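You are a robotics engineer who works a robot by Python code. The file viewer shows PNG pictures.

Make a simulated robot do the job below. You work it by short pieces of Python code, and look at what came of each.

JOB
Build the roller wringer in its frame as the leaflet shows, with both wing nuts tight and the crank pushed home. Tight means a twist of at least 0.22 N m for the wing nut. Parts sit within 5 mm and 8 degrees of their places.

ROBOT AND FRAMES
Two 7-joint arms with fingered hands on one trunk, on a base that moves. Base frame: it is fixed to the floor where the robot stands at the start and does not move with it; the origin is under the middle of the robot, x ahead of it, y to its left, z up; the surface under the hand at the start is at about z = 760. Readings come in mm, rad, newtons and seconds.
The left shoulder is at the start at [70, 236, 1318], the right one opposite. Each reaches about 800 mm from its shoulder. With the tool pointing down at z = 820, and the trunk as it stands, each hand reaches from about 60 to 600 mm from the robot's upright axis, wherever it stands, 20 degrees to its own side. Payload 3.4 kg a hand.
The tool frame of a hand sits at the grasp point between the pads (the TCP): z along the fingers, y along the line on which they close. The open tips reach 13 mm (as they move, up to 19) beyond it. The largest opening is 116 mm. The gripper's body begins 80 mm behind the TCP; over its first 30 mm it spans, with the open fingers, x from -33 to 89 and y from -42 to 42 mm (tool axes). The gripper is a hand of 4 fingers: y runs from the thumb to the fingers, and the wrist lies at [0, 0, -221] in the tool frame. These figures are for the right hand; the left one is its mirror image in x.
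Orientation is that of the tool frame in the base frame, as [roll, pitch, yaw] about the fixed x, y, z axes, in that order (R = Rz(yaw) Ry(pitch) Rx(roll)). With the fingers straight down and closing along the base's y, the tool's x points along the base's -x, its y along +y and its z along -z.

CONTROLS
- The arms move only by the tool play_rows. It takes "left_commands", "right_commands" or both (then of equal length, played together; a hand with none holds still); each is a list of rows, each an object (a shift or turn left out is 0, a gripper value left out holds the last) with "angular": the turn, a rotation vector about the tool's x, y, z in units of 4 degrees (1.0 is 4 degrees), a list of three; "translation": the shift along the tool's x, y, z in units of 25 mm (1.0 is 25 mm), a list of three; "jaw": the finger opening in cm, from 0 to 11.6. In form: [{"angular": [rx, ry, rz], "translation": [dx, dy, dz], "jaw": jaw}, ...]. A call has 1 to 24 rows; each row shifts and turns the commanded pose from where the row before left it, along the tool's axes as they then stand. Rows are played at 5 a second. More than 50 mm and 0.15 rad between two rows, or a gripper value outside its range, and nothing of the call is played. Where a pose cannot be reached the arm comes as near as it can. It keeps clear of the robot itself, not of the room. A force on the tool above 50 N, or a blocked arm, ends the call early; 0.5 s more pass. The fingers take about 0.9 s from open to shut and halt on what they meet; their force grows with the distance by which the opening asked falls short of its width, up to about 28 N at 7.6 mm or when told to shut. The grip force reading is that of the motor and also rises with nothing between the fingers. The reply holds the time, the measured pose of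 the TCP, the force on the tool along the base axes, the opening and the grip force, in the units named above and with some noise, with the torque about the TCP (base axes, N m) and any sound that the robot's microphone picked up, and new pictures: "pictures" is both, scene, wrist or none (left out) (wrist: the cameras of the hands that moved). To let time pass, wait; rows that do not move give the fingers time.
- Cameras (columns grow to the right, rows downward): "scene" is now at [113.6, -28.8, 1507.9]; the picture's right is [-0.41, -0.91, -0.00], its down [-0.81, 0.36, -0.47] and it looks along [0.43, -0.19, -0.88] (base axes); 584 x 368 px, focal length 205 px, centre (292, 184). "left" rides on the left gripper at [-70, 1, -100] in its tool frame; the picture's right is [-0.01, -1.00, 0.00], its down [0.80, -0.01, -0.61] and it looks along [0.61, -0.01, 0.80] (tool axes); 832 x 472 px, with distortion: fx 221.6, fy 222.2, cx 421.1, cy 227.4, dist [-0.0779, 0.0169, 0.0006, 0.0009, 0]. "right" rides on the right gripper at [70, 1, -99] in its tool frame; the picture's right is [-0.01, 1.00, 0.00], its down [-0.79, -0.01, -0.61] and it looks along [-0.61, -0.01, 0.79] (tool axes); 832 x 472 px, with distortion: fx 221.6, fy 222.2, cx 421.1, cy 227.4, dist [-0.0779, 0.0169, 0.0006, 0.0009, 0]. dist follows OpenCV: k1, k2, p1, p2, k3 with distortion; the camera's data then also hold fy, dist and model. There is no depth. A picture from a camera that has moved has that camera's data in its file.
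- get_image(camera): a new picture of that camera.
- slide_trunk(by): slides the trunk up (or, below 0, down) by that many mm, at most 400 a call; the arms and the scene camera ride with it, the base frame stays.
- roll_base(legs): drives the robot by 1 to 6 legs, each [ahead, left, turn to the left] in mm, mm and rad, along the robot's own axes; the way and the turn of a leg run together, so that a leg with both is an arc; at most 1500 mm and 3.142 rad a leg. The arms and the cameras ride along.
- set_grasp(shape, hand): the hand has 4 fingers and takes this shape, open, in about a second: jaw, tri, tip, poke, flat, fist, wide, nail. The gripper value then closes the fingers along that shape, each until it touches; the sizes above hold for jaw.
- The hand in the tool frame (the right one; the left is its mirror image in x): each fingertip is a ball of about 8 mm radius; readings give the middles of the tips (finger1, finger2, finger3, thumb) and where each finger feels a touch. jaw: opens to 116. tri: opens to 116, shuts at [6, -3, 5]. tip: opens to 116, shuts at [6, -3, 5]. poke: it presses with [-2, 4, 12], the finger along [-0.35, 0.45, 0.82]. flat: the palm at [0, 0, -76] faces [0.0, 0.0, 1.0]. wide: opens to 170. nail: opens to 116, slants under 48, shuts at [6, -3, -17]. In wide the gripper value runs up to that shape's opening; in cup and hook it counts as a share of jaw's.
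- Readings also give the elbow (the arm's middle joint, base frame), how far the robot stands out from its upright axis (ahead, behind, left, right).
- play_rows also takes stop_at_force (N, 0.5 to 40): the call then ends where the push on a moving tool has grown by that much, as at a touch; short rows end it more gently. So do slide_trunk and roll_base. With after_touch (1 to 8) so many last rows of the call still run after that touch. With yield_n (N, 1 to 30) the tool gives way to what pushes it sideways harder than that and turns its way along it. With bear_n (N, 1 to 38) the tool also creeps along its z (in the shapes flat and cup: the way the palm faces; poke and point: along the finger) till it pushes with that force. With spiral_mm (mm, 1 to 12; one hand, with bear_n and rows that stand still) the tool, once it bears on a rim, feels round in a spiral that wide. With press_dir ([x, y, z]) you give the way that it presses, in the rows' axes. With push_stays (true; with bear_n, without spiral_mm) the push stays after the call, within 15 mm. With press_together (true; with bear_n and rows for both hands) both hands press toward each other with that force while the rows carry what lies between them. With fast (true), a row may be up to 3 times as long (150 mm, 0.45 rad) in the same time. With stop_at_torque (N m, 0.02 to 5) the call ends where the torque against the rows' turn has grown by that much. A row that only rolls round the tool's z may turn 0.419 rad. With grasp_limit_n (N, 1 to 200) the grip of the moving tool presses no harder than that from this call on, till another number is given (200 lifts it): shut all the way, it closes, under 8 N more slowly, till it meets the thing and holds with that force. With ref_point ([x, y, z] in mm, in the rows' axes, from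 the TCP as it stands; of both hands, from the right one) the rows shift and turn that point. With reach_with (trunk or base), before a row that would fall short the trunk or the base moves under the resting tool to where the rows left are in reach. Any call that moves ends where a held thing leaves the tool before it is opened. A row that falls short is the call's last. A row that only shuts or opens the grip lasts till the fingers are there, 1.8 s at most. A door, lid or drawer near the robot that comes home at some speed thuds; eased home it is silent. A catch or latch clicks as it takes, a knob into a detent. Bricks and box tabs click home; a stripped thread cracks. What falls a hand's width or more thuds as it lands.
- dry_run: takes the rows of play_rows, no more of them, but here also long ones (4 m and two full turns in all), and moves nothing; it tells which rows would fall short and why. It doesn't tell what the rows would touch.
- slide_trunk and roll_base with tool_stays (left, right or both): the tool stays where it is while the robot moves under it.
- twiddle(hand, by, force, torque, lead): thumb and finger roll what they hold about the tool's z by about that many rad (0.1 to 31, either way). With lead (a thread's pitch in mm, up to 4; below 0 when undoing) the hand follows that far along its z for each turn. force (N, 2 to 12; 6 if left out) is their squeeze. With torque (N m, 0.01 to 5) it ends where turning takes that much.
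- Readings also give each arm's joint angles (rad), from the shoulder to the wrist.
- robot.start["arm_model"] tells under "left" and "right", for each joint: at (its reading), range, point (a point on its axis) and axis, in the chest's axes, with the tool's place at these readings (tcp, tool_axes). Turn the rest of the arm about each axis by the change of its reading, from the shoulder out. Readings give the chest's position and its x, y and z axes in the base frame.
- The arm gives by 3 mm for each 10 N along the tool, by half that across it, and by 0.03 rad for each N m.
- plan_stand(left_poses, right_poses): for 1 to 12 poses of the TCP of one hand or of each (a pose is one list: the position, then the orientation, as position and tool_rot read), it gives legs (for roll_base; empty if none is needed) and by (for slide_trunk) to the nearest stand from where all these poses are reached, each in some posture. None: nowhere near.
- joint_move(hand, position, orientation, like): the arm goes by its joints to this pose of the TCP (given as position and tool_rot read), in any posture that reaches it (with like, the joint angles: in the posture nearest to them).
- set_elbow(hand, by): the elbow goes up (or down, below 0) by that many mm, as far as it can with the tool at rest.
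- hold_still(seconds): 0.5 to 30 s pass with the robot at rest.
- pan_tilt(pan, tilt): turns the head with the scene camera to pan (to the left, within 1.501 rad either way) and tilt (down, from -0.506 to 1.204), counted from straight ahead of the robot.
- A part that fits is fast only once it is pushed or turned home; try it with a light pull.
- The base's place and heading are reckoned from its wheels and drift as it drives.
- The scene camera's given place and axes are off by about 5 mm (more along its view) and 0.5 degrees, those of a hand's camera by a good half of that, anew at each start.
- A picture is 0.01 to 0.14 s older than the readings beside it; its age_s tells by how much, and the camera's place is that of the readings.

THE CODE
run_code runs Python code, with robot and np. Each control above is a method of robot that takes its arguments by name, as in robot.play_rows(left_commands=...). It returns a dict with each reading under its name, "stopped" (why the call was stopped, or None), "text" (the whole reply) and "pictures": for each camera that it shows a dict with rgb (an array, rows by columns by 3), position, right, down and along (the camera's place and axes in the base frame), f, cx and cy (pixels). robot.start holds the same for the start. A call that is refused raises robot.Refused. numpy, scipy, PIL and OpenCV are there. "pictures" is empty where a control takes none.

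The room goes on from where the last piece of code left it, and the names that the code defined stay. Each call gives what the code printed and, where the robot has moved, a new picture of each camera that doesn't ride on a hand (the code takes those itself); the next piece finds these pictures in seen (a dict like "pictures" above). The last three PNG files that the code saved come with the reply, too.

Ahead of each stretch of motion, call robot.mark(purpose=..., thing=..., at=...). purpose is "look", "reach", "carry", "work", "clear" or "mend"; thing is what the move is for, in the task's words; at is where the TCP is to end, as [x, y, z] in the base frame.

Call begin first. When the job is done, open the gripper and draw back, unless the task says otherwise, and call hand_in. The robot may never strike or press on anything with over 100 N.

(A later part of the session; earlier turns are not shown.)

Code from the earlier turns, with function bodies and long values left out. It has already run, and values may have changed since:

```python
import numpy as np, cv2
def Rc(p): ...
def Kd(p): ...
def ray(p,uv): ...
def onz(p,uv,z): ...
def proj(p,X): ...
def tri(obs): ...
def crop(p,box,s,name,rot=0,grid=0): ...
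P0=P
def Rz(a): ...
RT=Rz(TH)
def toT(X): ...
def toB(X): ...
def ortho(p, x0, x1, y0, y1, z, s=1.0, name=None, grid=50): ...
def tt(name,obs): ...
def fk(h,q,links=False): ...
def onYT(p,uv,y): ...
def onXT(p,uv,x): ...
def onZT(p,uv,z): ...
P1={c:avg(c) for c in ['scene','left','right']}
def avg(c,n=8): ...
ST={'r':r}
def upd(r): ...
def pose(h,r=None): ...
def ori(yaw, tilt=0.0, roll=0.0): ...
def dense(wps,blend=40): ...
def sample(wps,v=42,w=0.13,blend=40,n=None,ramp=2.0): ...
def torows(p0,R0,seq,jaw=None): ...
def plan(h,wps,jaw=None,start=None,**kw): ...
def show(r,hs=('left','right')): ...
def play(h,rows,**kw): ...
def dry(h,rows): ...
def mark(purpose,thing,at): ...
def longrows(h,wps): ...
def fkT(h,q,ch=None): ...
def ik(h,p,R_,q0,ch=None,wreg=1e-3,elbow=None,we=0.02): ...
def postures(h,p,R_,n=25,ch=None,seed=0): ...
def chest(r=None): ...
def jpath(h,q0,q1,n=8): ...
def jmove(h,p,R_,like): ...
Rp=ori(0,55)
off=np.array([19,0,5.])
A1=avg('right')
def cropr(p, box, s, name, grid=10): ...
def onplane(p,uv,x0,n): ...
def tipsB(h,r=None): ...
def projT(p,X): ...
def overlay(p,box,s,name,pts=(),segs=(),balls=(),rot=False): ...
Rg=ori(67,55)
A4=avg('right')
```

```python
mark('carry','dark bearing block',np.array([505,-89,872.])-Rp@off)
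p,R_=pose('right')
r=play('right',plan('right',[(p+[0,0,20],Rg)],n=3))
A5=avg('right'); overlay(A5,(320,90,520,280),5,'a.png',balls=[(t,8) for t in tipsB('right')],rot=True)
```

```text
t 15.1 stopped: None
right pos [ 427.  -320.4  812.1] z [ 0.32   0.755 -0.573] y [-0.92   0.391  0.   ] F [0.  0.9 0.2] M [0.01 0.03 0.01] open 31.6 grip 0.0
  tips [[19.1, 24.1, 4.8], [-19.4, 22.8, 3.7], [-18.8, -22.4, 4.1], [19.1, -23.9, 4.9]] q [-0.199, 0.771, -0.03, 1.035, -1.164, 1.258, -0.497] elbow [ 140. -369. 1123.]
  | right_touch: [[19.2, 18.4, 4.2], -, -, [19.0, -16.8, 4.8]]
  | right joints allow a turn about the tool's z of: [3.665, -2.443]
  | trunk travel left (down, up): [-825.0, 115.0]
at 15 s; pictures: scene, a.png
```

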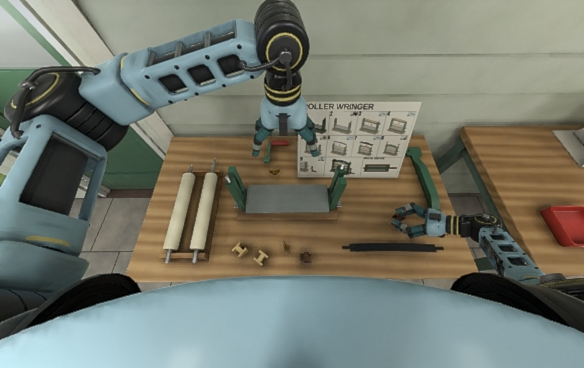

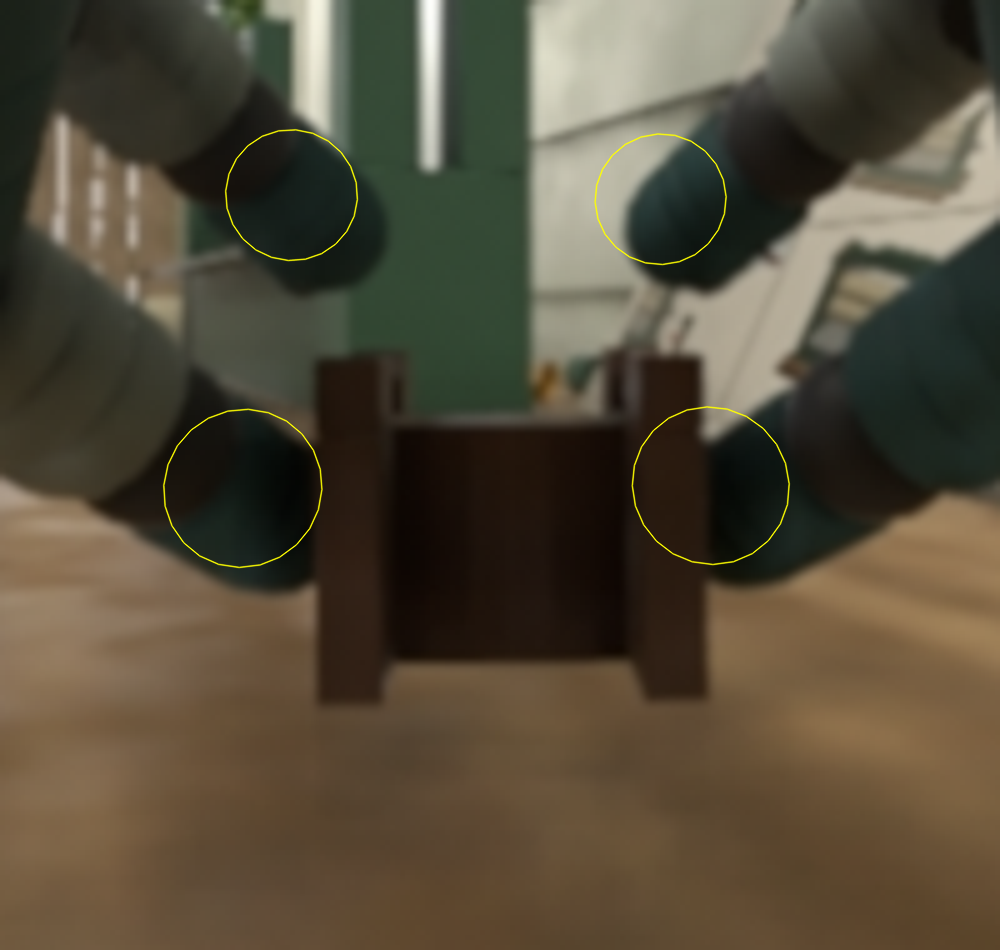

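```python
def camtool(pic,h,r=None):
    p,R_=pose(h,r); return R_.T@(toT(pic['position'])-p), R_.T@RT.T@Rc(pic)
print(camtool(A5,'right'))
print(camtool(P0['right'],'right',robot.start)); print(camtool(P0['left'],'left',robot.start))
g=robot.get_image(camera='right'); print(g['taken'], g['pictures']['right']['position'],A5['position'])
print(robot.start['pictures'].keys())
q0=np.array(ST['r']['right_joint angles'])
top=np.array([505,-89.5,1015.])
for like in ([-0.2,0.4,-0.55,2.4,-0.35,-1.2,-0.8],[0.1,0.75,-0.85,2.4,-0.3,-1.35,-0.5]):
    q1,e=ik('right',top-Rp@off,Rp,np.array(like)); print(q1.round(2),e); jpath('right',q0,q1)
rows=plan('right',[(np.array([430,-290,960.]),ori(55,55)),(np.array([470,-150,1045.]),ori(15,55)),(top-Rp@off,Rp)],blend=80)
dry('right',rows)
rows=plan('right',[(np.array([430,-290,960.]),ori(55,55)),(np.array([470,-150,1045.]),ori(15,55)),(top-Rp@off,Rp),(np.array([505,-89.5,872.])-Rp@off,Rp)],blend=[80,80,1])
dry('right',rows)
```

```text
(array([ 69.55836736,  -0.73207465, -99.21707311]), array([[-0.00836608, -0.79411568, -0.60770906],
       [ 0.99996208, -0.00517459, -0.00700425],
       [ 0.00241754, -0.60774461,  0.79412886]]))
(array([ 68.80036843,   0.71850907, -99.93084133]), array([[-6.51817443e-03, -7.94884410e-01, -6.06725875e-01],
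       [ 9.99978519e-01, -4.76295610e-03, -4.50291470e-03],
       [ 6.89487987e-04, -6.06742193e-01,  7.94898381e-01]]))
(array([-69.39933589,   1.29896042, -99.09805689]), array([[-0.00960362,  0.79548978,  0.6058909 ],
       [-0.99995219, -0.00652552, -0.00728213],
       [-0.0018391 , -0.60593187,  0.79551442]]))
 [ 172.5 -549.3  811.9] [ 172.5 -549.3  811.9]
dict_keys(['scene', 'right', 'left'])
[-0.24  0.45 -0.54  2.44 -0.37 -1.24 -0.84] 4.455851320275508e-06
   [ 426. -320.  812.] z [ 0.32  0.75 -0.57] wrist [ 354. -487.  939.] elbow [ 139. -367. 1119.]
   [ 496. -277.  828.] z [ 0.52  0.68 -0.51] wrist [ 380. -428.  941.] elbow [ 136. -358. 1111.]
   [ 552. -236.  861.] z [ 0.7   0.59 -0.41] wrist [ 397. -366.  951.] elbow [ 134. -348. 1103.]
   [ 590. -200.  903.] z [ 0.83  0.47 -0.3 ] wrist [ 406. -304.  969.] elbow [ 131. -338. 1096.]
   [ 609. -173.  945.] z [ 0.92  0.33 -0.23] wrist [ 406. -245.  995.] elbow [ 128. -328. 1089.]
   [ 609. -151.  979.] z [ 0.96  0.19 -0.22] wrist [ 397. -192. 1028.] elbow [ 125. -317. 1082.]
   [ 592. -131. 1004.] z [ 0.95  0.07 -0.29] wrist [ 381. -147. 1068.] elbow [ 121. -306. 1077.]
   [ 560. -111. 1021.] z [ 0.91  0.01 -0.42] wrist [ 358. -112. 1113.] elbow [ 118. -295. 1071.]
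   [ 512.  -89. 1033.] z [ 0.82 -0.   -0.57] wrist [ 330.  -89. 1160.] elbow [ 115. -284. 1067.]
[ 0.08  0.77 -0.82  2.44 -0.28 -1.36 -0.47] 5.029590332472617e-06
   [ 426. -320.  812.] z [ 0.32  0.75 -0.57] wrist [ 354. -487.  939.] elbow [ 139. -367. 1119.]
   [ 510. -284.  838.] z [ 0.52  0.67 -0.52] wrist [ 394. -433.  953.] elbow [ 145. -365. 1117.]
   [ 575. -245.  880.] z [ 0.7   0.58 -0.42] wrist [ 421. -374.  972.] elbow [ 152. -363. 1115.]
   [ 617. -207.  928.] z [ 0.82  0.48 -0.31] wrist [ 434. -313.  995.] elbow [ 158. -361. 1113.]
   [ 635. -174.  971.] z [ 0.9   0.36 -0.23] wrist [ 435. -254. 1023.] elbow [ 163. -359. 1112.]
   [ 633. -147. 1004.] z [ 0.95  0.24 -0.22] wrist [ 423. -199. 1053.] elbow [ 169. -357. 1111.]
   [ 610. -124. 1023.] z [ 0.95  0.13 -0.29] wrist [ 400. -152. 1087.] elbow [ 175. -356. 1110.]
   [ 570. -104. 1031.] z [ 0.91  0.05 -0.42] wrist [ 368. -115. 1123.] elbow [ 180. -354. 1109.]
   [ 512.  -89. 1033.] z [ 0.82 -0.   -0.57] wrist [ 330.  -89. 1160.] elbow [ 185. -353. 1109.]
14 rows: right hand would fall short: row 10, 11, 12, 13 (row 10: joint 4 at its end (1 is at the shoulder); short by 12.0 mm and 0.052 rad; another posture of the arm reaches the last pose; with reach_with the robot looks for a place from which the rows are in reach)
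right fingertips at the last pose, as now bent (base frame): [[437.0, -266.0, 1014.0], [455.0, -276.0, 1045.0], [437.0, -316.0, 1046.0], [417.0, -309.0, 1014.0]]
17 rows: right hand would fall short: row 10, 11, 12 (row 10: joint 4 at its end (1 is at the shoulder); short by 21.0 mm and 0.105 rad; another posture of the arm reaches the last pose; with reach_with the robot looks for a place from which the rows are in reach)
right fingertips at the last pose, as now bent (base frame): [[436.0, -266.0, 871.0], [455.0, -276.0, 902.0], [437.0, -316.0, 903.0], [417.0, -309.0, 871.0]]
at 15 s; pictures: scene
```

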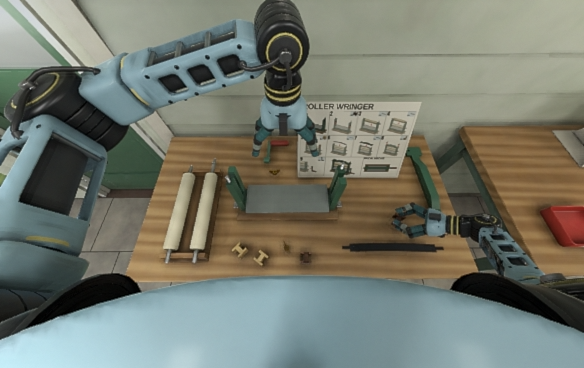

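```python
MNT={}
for h in ['left','right']:
    MNT[h]=camtool(robot.start['pictures'][h],h,robot.start); print(MNT[h][0])
def picpose(pic,h):
    t,Rm=MNT[h]; R_=RT.T@Rc(pic)@Rm.T; return toT(pic['position'])-R_@t,R_
def now(h):
    return picpose(robot.get_image(camera=h)['pictures'][h],h)
print(now('right'))
def W(pin,yaw,tilt): R_=ori(yaw,tilt); return (np.array(pin,float)-R_@off,R_)
wps=[W([445,-310,900],60,57),W([500,-200,1010],20,62),W([502,-130,1018],4,60),W([503,-89.5,1012],0,55)]
st=now('right')
for p,R_ in sample([st]+wps,blend=[80,50,20],v=36,w=.11):
    w=p-221*R_[:,2]; print((p+R_@off).round(),np.linalg.norm(w-[150,-177,1317]).round(),(p+R_@[19,73,-30]).round())
rows=plan('right',wps,start=st,blend=[80,50,20],v=36,w=.11); dry('right',rows)
```

```text
[-69.39933589   1.29896042 -99.09805689]
[ 68.80036843   0.71850907 -99.93084133]
(array([ 428.71546089, -320.93476293,  811.22073788]), array([[-2.25266727e-01, -9.19515773e-01,  3.22095709e-01],
       [-5.25422042e-01,  3.93052384e-01,  7.54613478e-01],
       [-8.20479481e-01,  7.53123014e-04, -5.71675479e-01]]))
[ 428. -326.  801.] 526.0 [ 349. -323.  821.]
[ 432. -322.  826.] 506.0 [ 354. -317.  846.]
[ 438. -316.  859.] 480.0 [ 360. -308.  879.]
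[ 446. -304.  890.] 454.0 [ 368. -294.  909.]
[ 453. -292.  911.] 427.0 [ 376. -275.  930.]
[ 460. -280.  928.] 400.0 [ 384. -256.  946.]
[ 467. -266.  944.] 372.0 [ 394. -234.  961.]
[ 475. -250.  960.] 343.0 [ 406. -211.  977.]
[ 483. -233.  977.] 316.0 [ 418. -188.  993.]
[ 490. -218.  990.] 291.0 [ 430. -166. 1007.]
[ 495. -204. 1000.] 272.0 [ 440. -146. 1016.]
[ 500. -176. 1012.] 250.0 [ 452. -112. 1029.]
[ 501. -149. 1016.] 240.0 [ 461.  -82. 1033.]
[ 502. -124. 1016.] 242.0 [ 468.  -52. 1034.]
[ 503.  -98. 1013.] 251.0 [ 473.  -25. 1033.]
[ 503.  -90. 1012.] 255.0 [ 474.  -16. 1032.]
16 rows: right hand would fall short: row 14, 15, 16 (row 14: joint 4, 5, 7 at its end (1 is at the shoulder); short by 7.0 mm and 0.017 rad; another posture of the arm reaches the last pose; with reach_with the robot looks for a place from which the rows are in reach)
right fingertips at the last pose, as now bent (base frame): [[433.0, -263.0, 1011.0], [452.0, -273.0, 1043.0], [434.0, -313.0, 1043.0], [414.0, -306.0, 1012.0]]
at 15 s; pictures: scene
```

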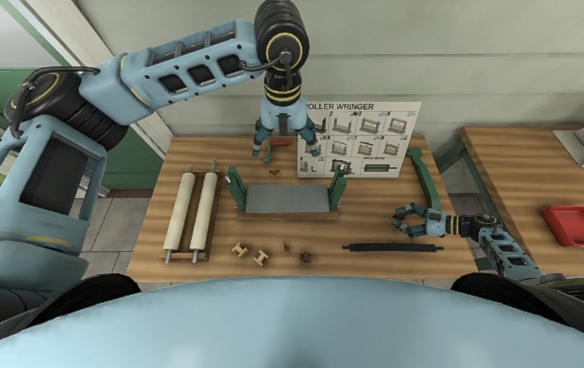

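```python
print(tt('leaflet top right',[(P1['scene'],(421.5,102)),(A1,(87.5,352.5))]), tt('leaflet bottom right',[(P1['scene'],(398,178)),(A1,(139,47.5))]))
c,Rch=chest(); ch2=(c+[0,0,50],Rch)
pm,Rm_=W([490,-185,1025],5,55)
q1,e=ik('right',pm,Rm_,np.array([-0.2,0.6,-0.5,2.4,-0.2,-1.2,-0.6]),ch2); print(q1.round(2),e)
for t in np.linspace(0,1,11):
    p,R_,pts=fkT('right',(1-t)*q0+t*q1,ch2); print((p+R_@off).round(),R_[:,2].round(2),'knuckle',(p+R_@[19,73,-30]).round(),'cam',(p+R_@[89,20,-100]).round())
```

```text
leaflet top right [ 774.5 -383.1 1022.1] [array([ 0., -0.]), array([ 0.1, -0.1])]
leaflet bottom right [ 623.1 -383.8  762.1] [array([-0.2,  0.2]), array([-1.8,  0.4])]
[ 774.45686562 -383.06443056 1022.07974787] [ 623.14716387 -383.80967272  762.09141671]
[-0.56  0.94 -0.2   2.42 -0.16 -0.83 -0.57] 0.00010699736158391474
[ 423. -326.  844.] [ 0.32  0.75 -0.57] knuckle [ 345. -324.  864.] cam [ 355. -435.  847.]
[ 472. -316.  864.] [ 0.47  0.69 -0.54] knuckle [ 392. -306.  872.] cam [ 394. -417.  860.]
[ 513. -304.  890.] [ 0.6   0.63 -0.49] knuckle [ 434. -284.  889.] cam [ 425. -396.  878.]
[ 544. -290.  920.] [ 0.71  0.56 -0.42] knuckle [ 468. -262.  912.] cam [ 448. -371.  898.]
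[ 565. -276.  949.] [ 0.8   0.48 -0.36] knuckle [ 494. -239.  938.] cam [ 462. -344.  919.]
[ 577. -262.  975.] [ 0.86  0.4  -0.31] knuckle [ 511. -216.  964.] cam [ 467. -317.  939.]
[ 579. -249.  996.] [ 0.9   0.31 -0.3 ] knuckle [ 519. -195.  988.] cam [ 463. -288.  958.]
[ 571. -235. 1010.] [ 0.92  0.23 -0.32] knuckle [ 517. -174. 1008.] cam [ 450. -259.  975.]
[ 553. -220. 1019.] [ 0.91  0.16 -0.38] knuckle [ 506. -154. 1024.] cam [ 429. -230.  992.]
[ 527. -203. 1023.] [ 0.88  0.1  -0.47] knuckle [ 485. -134. 1036.] cam [ 400. -202. 1009.]
[ 490. -185. 1025.] [ 0.82  0.07 -0.57] knuckle [ 455. -115. 1045.] cam [ 363. -176. 1028.]
at 15 s; pictures: none, as the robot has not moved
```

```python
r=upd(robot.slide_trunk(by=50)); show(r,('right',))
r=jmove('right',pm,Rm_,q1)
ph,Rh=W([503,-89.5,1012],0,55)
rows=plan('right',[W([499,-120,1020],2,55),(ph,Rh)],start=now('right'),v=30,blend=25)
d=dry('right',rows)
if 'every row' in d['text'] and r['stopped'] is None:
    r=play('right',rows)
A6=avg('right'); cropr(A6,(300,0,540,290),4,'a.png')
L6=avg('left'); crop(L6,(530,60,650,190),9,'b.png',grid=10)
print(picpose(A6,'right'))
```

```text
t 16.4 stopped: None
right pos [ 427.5 -319.6  862.8] z [ 0.322  0.754 -0.572] y [-0.92   0.392 -0.001] F [-0.4  0.5 -0.1] M [ 0.02 -0.06  0.03] open 31.6 grip 0.1
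  tips [[19.1, 24.1, 4.8], [-19.4, 22.8, 3.7], [-18.8, -22.4, 4.1], [19.0, -24.1, 5.2]] q [-0.206, 0.763, -0.005, 1.047, -1.182, 1.267, -0.487] elbow [ 140. -363. 1169.]
  | right_touch: [[19.5, 17.5, 4.8], -, -, [18.6, -17.6, 4.9]]
  | trunk travel left (down, up): [-875.0, 65.0]
t 19.1 stopped: None
right pos [ 497.3 -184.8 1042. ] z [ 0.813  0.071 -0.578] y [-0.087  0.996  0.   ] F [-0.1 -0.1 -0.9] M [ 0.01  0.03 -0.02] open 31.0 grip 0.1
  tips [[19.1, 24.1, 4.8], [-18.8, 20.5, 3.5], [-18.6, -21.2, 4.6], [19.0, -24.1, 5.2]] q [-0.567, 0.962, -0.202, 2.426, -0.166, -0.831, -0.553] elbow [  85. -398. 1219.]
  | right_touch: [[18.7, 17.0, 5.3], -, -, [19.4, -18.3, 5.5]]
  | trunk travel left (down, up): [-875.0, 65.0]
6 rows: every row is in reach
right fingertips at the last pose, as now bent (base frame): [[434.0, -264.0, 1010.0], [452.0, -275.0, 1042.0], [435.0, -313.0, 1042.0], [413.0, -307.0, 1011.0]]
t 21.3 stopped: None
right pos [ 509.3  -87.8 1029.7] z [ 0.819 -0.005 -0.574] y [ 0.003  1.    -0.004] F [ 0.1 -0.9 -0.4] M [-0.01  0.03  0.02] open 31.6 grip 0.0
  tips [[19.1, 24.1, 4.8], [-18.8, 20.5, 3.5], [-18.6, -21.2, 4.6], [19.1, -24.0, 3.8]] q [-0.26, 0.527, -0.613, 2.3, -0.468, -1.107, -0.66] elbow [ 108. -297. 1124.]
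  | right_touch: [[19.5, 17.6, 4.5], -, -, [19.5, -18.1, 4.1]]
  | right joints allow a turn about the tool's z of: [1.745, -3.84]
  | trunk travel left (down, up): [-875.0, 65.0]
(array([ 509.42594292,  -87.05821621, 1029.04473098]), array([[-5.72883362e-01,  2.32997713e-03,  8.19633592e-01],
       [-5.92510208e-04,  9.99994521e-01, -3.25682553e-03],
       [-8.19636689e-01, -2.35142243e-03, -5.72878843e-01]]))
at 21 s; pictures: scene, a.png, b.png
```

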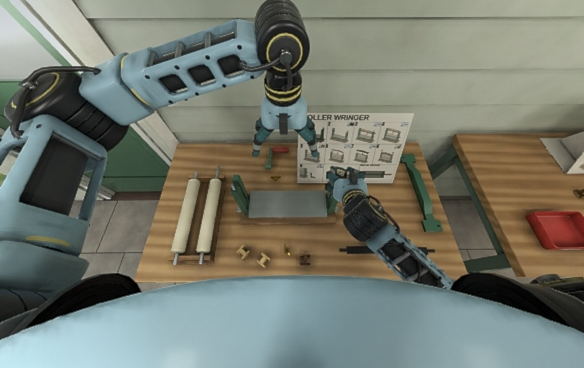

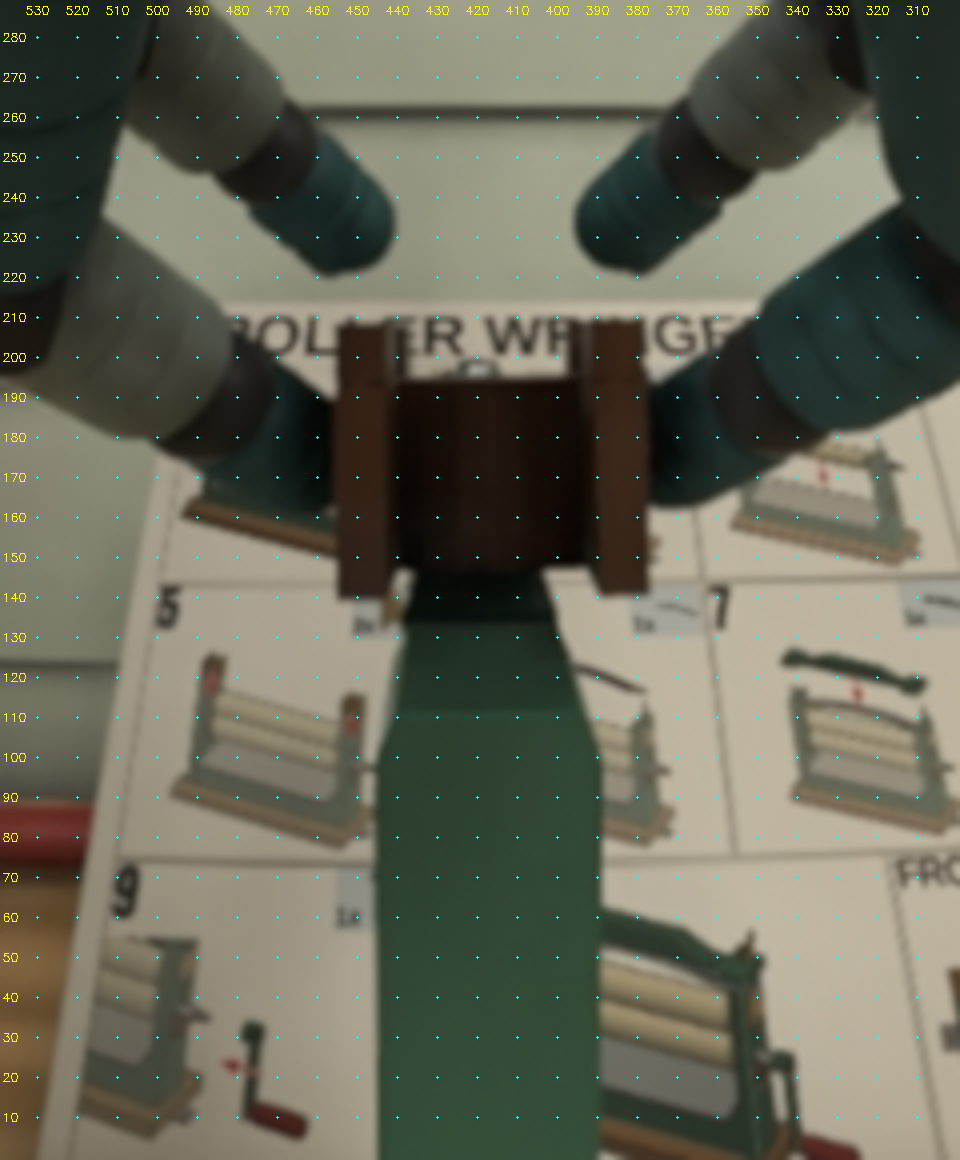

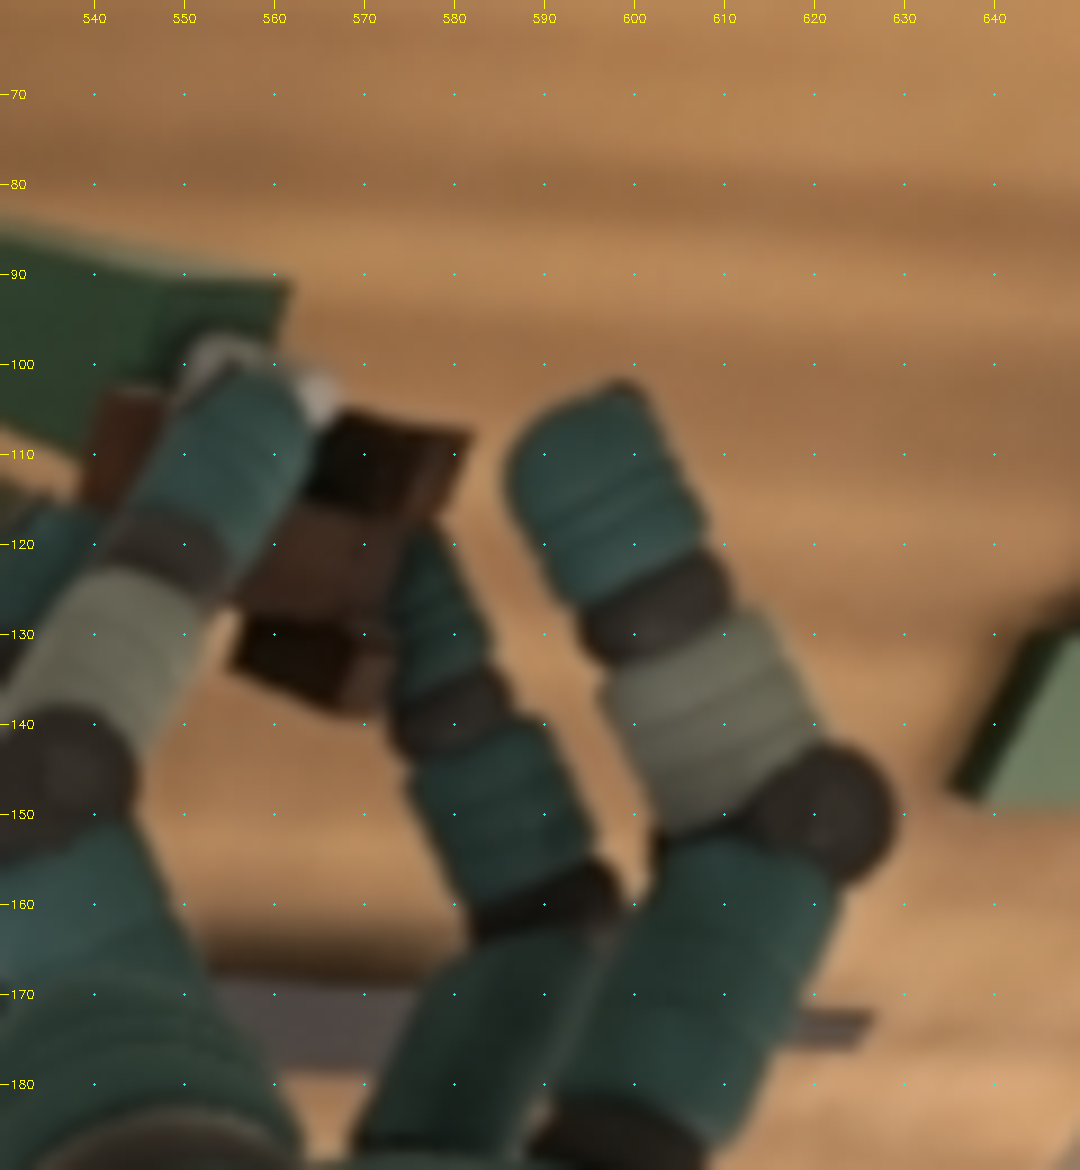

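```python
Lp=P1['left']
crop(Lp,(500,75,610,165),12,'a.png',grid=10)
crop(Lp,(240,75,350,165),12,'b.png',grid=10)
crop(L6,(535,80,595,145),16,'c.png',grid=5)
print(toT(L6['position']),toT(Lp['position']))
print('post back corner',onZT(L6,(562,91),988),onZT(Lp,(585.5,96.5),988))
print('web',onZT(L6,(570,116.5),1020),onZT(L6,(566,128.3),1020))
print('flange bottom corners',onZT(L6,(566,105),997),onZT(L6,(555,133.5),997),'ear',onZT(L6,(582,107),1026),onZT(L6,(571,139),1026))
```

```text
[ 559.47972768   78.33080055 1293.2       ] [ 559.90497892   76.87850534 1244.5       ]
post back corner [538.10402431 -94.2078713  988.        ] [538.20871803 -95.08787777 988.        ]
web [ 514.90813973  -95.28966241 1020.        ] [ 501.65639159  -95.45579537 1020.        ]
flange bottom corners [523.95293443 -99.70054825 997.        ] [489.65639177 -97.60820143 997.        ] ear [ 526.35935407 -101.55158839 1026.        ] [ 491.03627694 -102.62448334 1026.        ]
at 21 s; pictures: a.png, b.png, c.png
```

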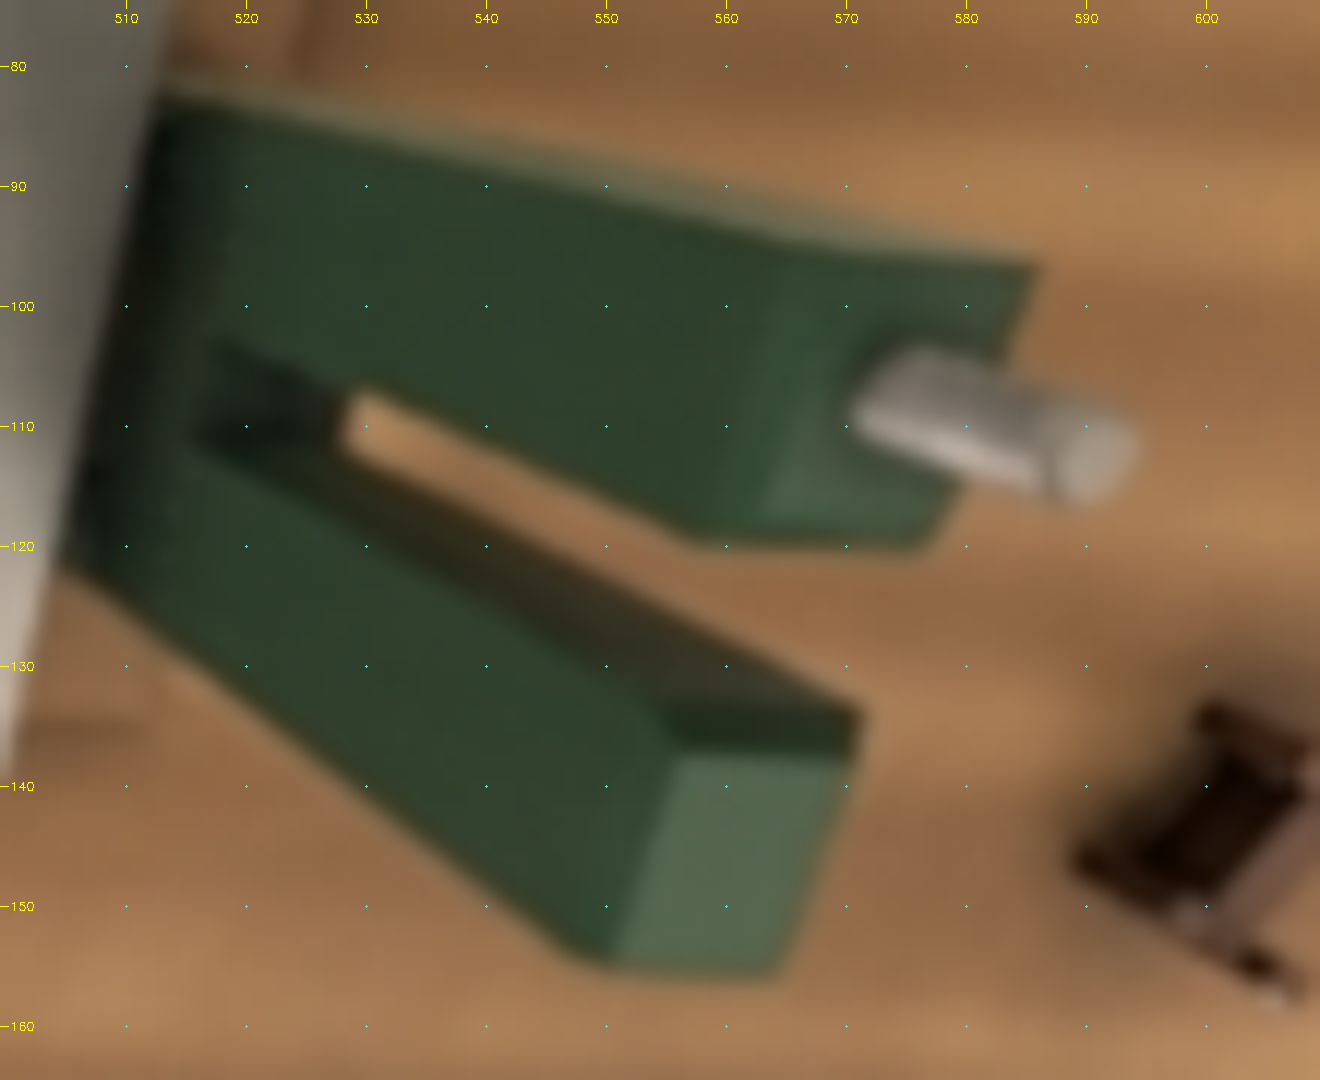

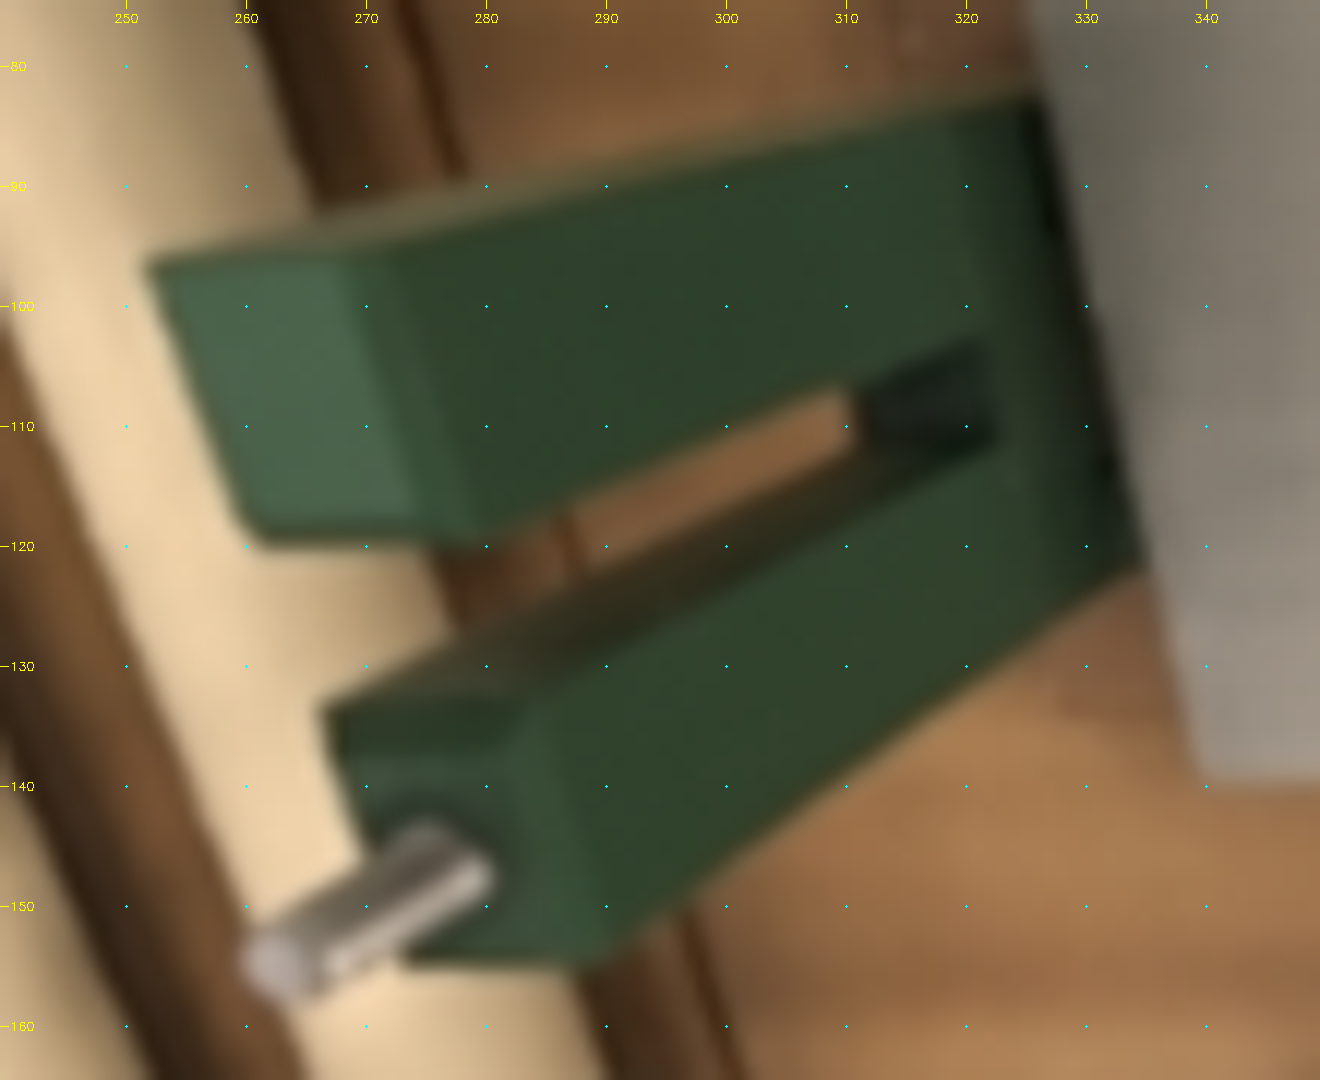

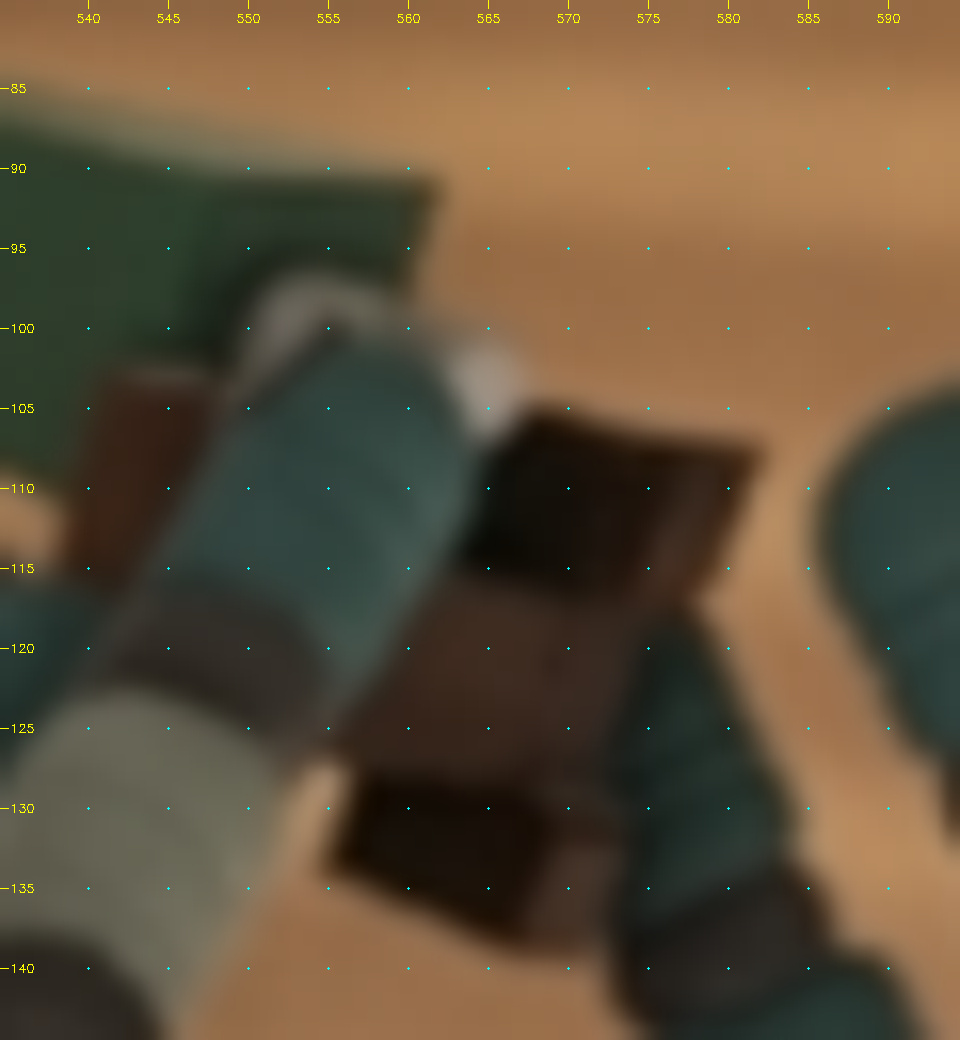

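```python
for uv,z in [((586,96.2),988),((567,95.7),988),((564,156),988),((550.5,155.5),988),((570.3,137.8),988),((556,137.2),988),((576,120.7),984),((571.5,133.7),984),((590.3,112),1018),((576,107.5),988)]:
    print('R',uv,onZT(Lp,uv,z).round(1))
for uv,z in [((251.5,96.2),988),((268,95.5),988),((273,155.3),988),((287,155.3),988),((261.5,120.3),984),((266,133.5),984),((263,155),1018),((276,146),988)]:
    print('L',uv,onZT(Lp,uv,z).round(1))
p,R_=picpose(A6,'right'); print('pinch',p+R_@off)
# block in right camera
for d in (95,96,97):
    x=toT(A6['position'])[0]+d
    print(d,[onXT(A6,uv,x).round(1) for uv in [(455,140),(377.3,140.7),(454.5,208.5),(378,209)]])
print([onXT(A6,uv,474).round(1) for uv in [(445,80),(389,80),(444.7,10),(389.7,10),(418,112)]])
```

```text
R (586, 96.2) [538.5 -95.5 988. ]
R (567, 95.7) [537.9 -74.8 988. ]
R (564, 156) [474.  -95.8 988. ]
R (550.5, 155.5) [474.  -78.7 988. ]
R (570.3, 137.8) [495.5 -95.1 988. ]
R (556, 137.2) [495.4 -77.8 988. ]
R (576, 120.7) [513.4 -97.1 984. ]
R (571.5, 133.7) [499.2 -97.4 984. ]
R (590.3, 112) [ 527.9  -85.5 1018. ]
R (576, 107.5) [527.3 -89.  988. ]
L (251.5, 96.2) [535.4 255.6 988. ]
L (268, 95.5) [535.5 237.3 988. ]
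L (273, 155.3) [471.5 255.4 988. ]
L (287, 155.3) [471.2 237.7 988. ]
L (261.5, 120.3) [510.6 256.8 984. ]
L (266, 133.5) [496.1 257.1 984. ]
L (263, 155) [ 482.4  245.7 1018. ]
L (276, 146) [482.6 247.5 988. ]
pinch [ 502.639327    -87.08575803 1010.60723967]
95 [array([483.1, -72.1, 996.6]), array([ 483.1, -105.4,  996.7]), array([ 483.1,  -72.4, 1025.8]), array([ 483.1, -105.2, 1025.9])]
96 [array([484.1, -72. , 996.3]), array([ 484.1, -105.6,  996.3]), array([ 484.1,  -72.2, 1025.8]), array([ 484.1, -105.4, 1025.9])]
97 [array([485.1, -71.8, 995.9]), array([ 485.1, -105.8,  996. ]), array([ 485.1,  -72.1, 1025.8]), array([ 485.1, -105.6, 1025.9])]
[array([474. , -77.2, 976.1]), array([474. , -99.1, 975.9]), array([474. , -77.1, 947.1]), array([474. , -99. , 946.8]), array([474. , -87.7, 988.8])]
at 21 s; pictures: none, as the robot has not moved
```

```python
st=now('right'); pin=st[0]+st[1]@off
t1=W(pin+[-0.9,0.7,-3],0.3,57.5); t2=W(pin+[-0.9,0.7,-22],0.3,57.5)
r=play('right',plan('right',[t1,t2],start=st,v=5,w=.025,blend=2),stop_at_force=3)
A7=avg('right'); cropr(A7,(330,60,510,270),5,'a.png')
L7=avg('left'); crop(L7,(525,80,595,150),14,'b.png',grid=5)
p,R_=picpose(A7,'right'); print(p+R_@off)
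```

```text
t 23.4 stopped: None
right pos [ 507.6  -88.6 1008.4] z [ 0.845  0.005 -0.534] y [-0.007  1.    -0.002] F [ 0.5  0.8 -0.7] M [-0.   -0.02  0.06] open 31.6 grip 0.0
  tips [[19.1, 24.1, 4.8], [-18.8, 20.5, 3.5], [-18.6, -21.2, 4.6], [19.1, -24.0, 3.8]] q [-0.3, 0.529, -0.62, 2.224, -0.572, -0.99, -0.572] elbow [ 103. -301. 1127.]
  | right_touch: [[19.2, 18.3, 5.5], -, -, [18.7, -17.5, 4.6]]
  | right joints allow a turn about the tool's z of: [1.745, -3.84]
  | trunk travel left (down, up): [-875.0, 65.0]
[502.86135694 -88.06309941 990.13965525]
at 23 s; pictures: scene, a.png, b.png
```

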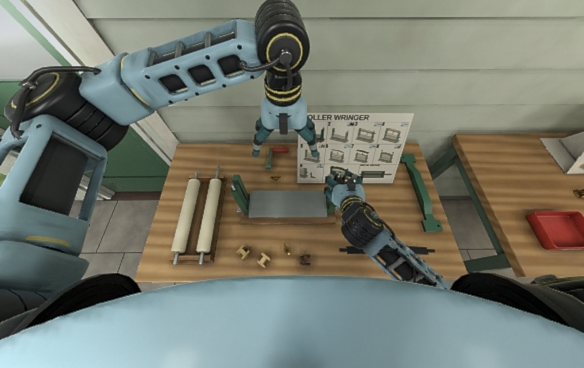

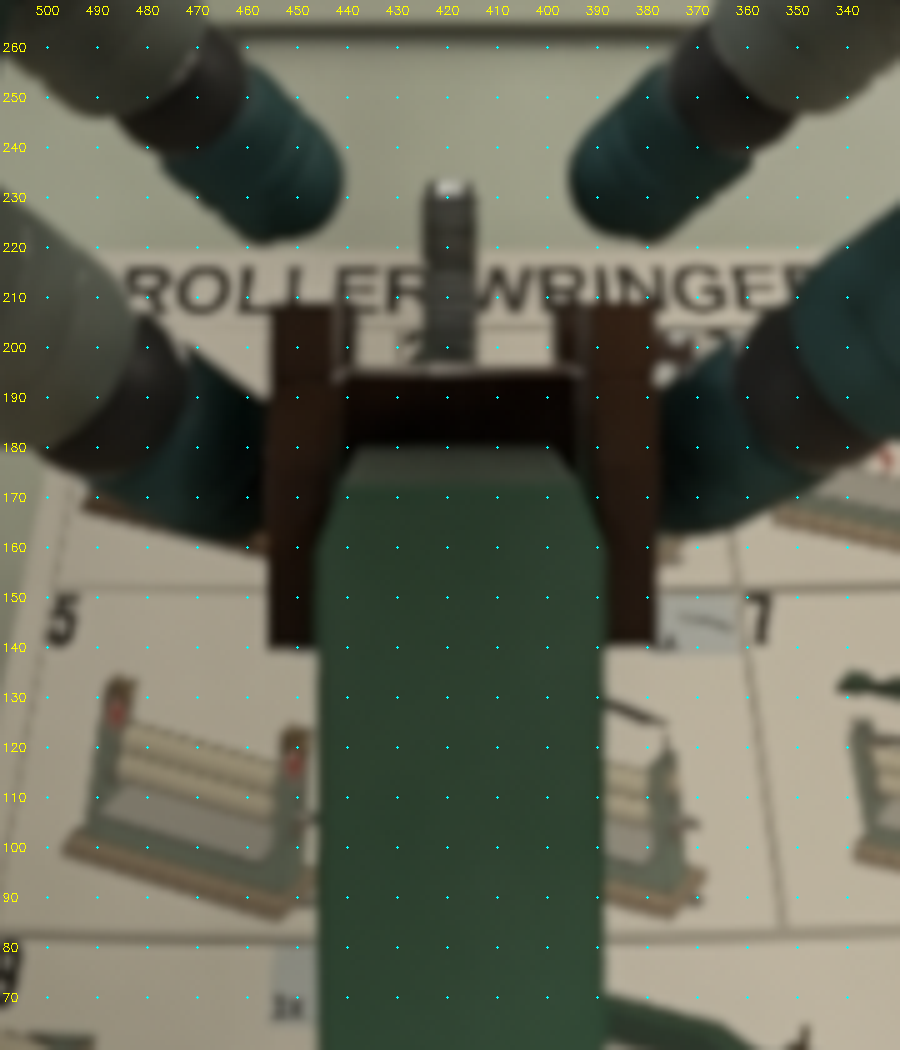

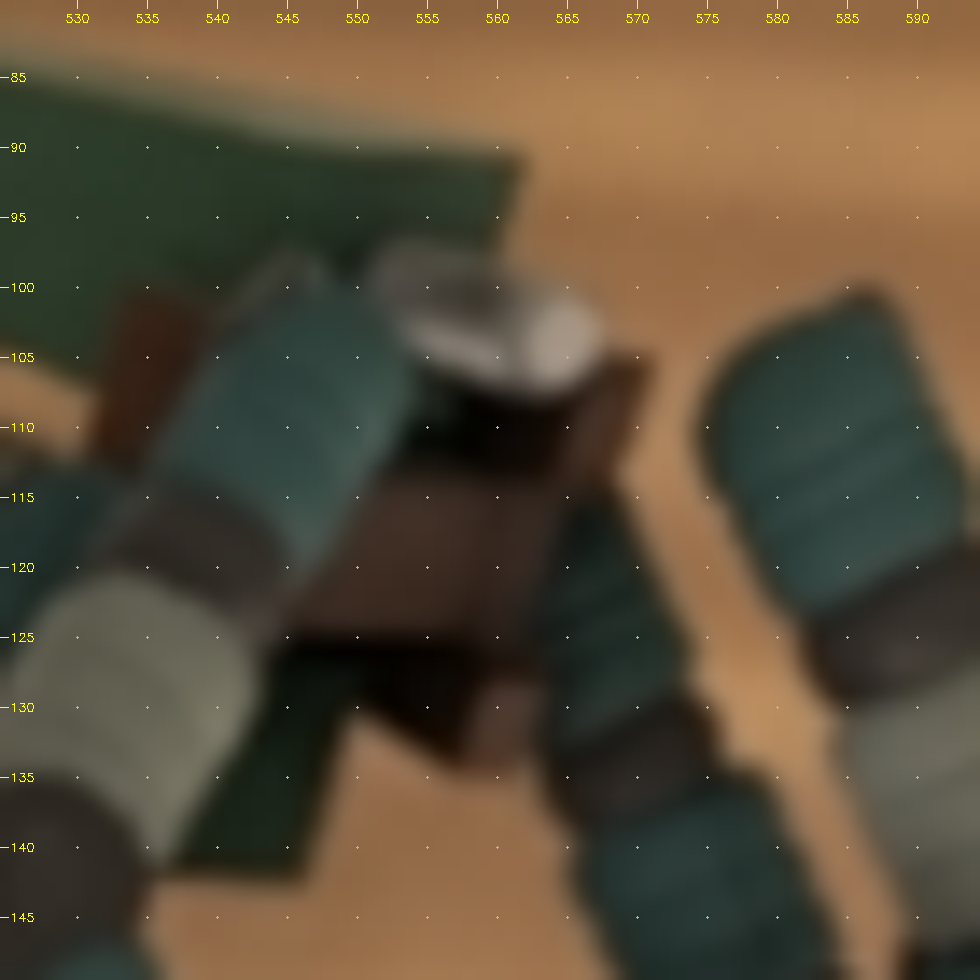

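```python
cx=toT(A7['position'])[0]
ptop=onXT(A7,(418,172.5),cx+83); bb=onXT(A7,(450,140),cx+97); print(ptop,bb, onXT(A7,(445.8,100),cx+83)-onXT(A7,(388.5,100),cx+83))
dz=bb[2]-(ptop[2]-130.5); print(dz)
st=now('right')
r=play('right',plan('right',[(st[0]+[0,0.4,-(dz-3)],st[1])],start=st,v=14),stop_at_force=4)
A8=avg('right'); cropr(A8,(330,60,510,270),5,'a.png')
L8=avg('left'); crop(L8,(480,70,580,160),10,'b.png',grid=10)
p,R_=picpose(A8,'right'); print(p+R_@off)
```

```text
[470.57692357 -88.90464994 991.16959413] [484.57692357 -75.26660653 975.09238459] [ 0.         21.06333072  0.12777802]
114.42279046137867
t 28.6 stopped: None
right pos [508.4 -87.  895.8] z [ 0.845  0.001 -0.534] y [-0.003  1.    -0.004] F [0.3 0.7 0.2] M [0.01 0.01 0.  ] open 30.7 grip 0.0
  tips [[19.1, 24.2, 4.3], [-18.8, 20.5, 3.5], [-18.6, -21.2, 4.6], [18.4, -24.1, 4.4]] q [-0.298, 0.408, -0.634, 1.81, -0.845, -0.71, -0.307] elbow [  99. -267. 1115.]
  | right_touch: [[19.3, 17.2, 5.3], -, -, [19.2, -18.1, 4.6]]
  | right joints allow a turn about the tool's z of: [1.92, -3.84]
  | trunk travel left (down, up): [-875.0, 65.0]
[501.68488226 -87.03196353 877.31316764]
at 29 s; pictures: scene, a.png, b.png
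```

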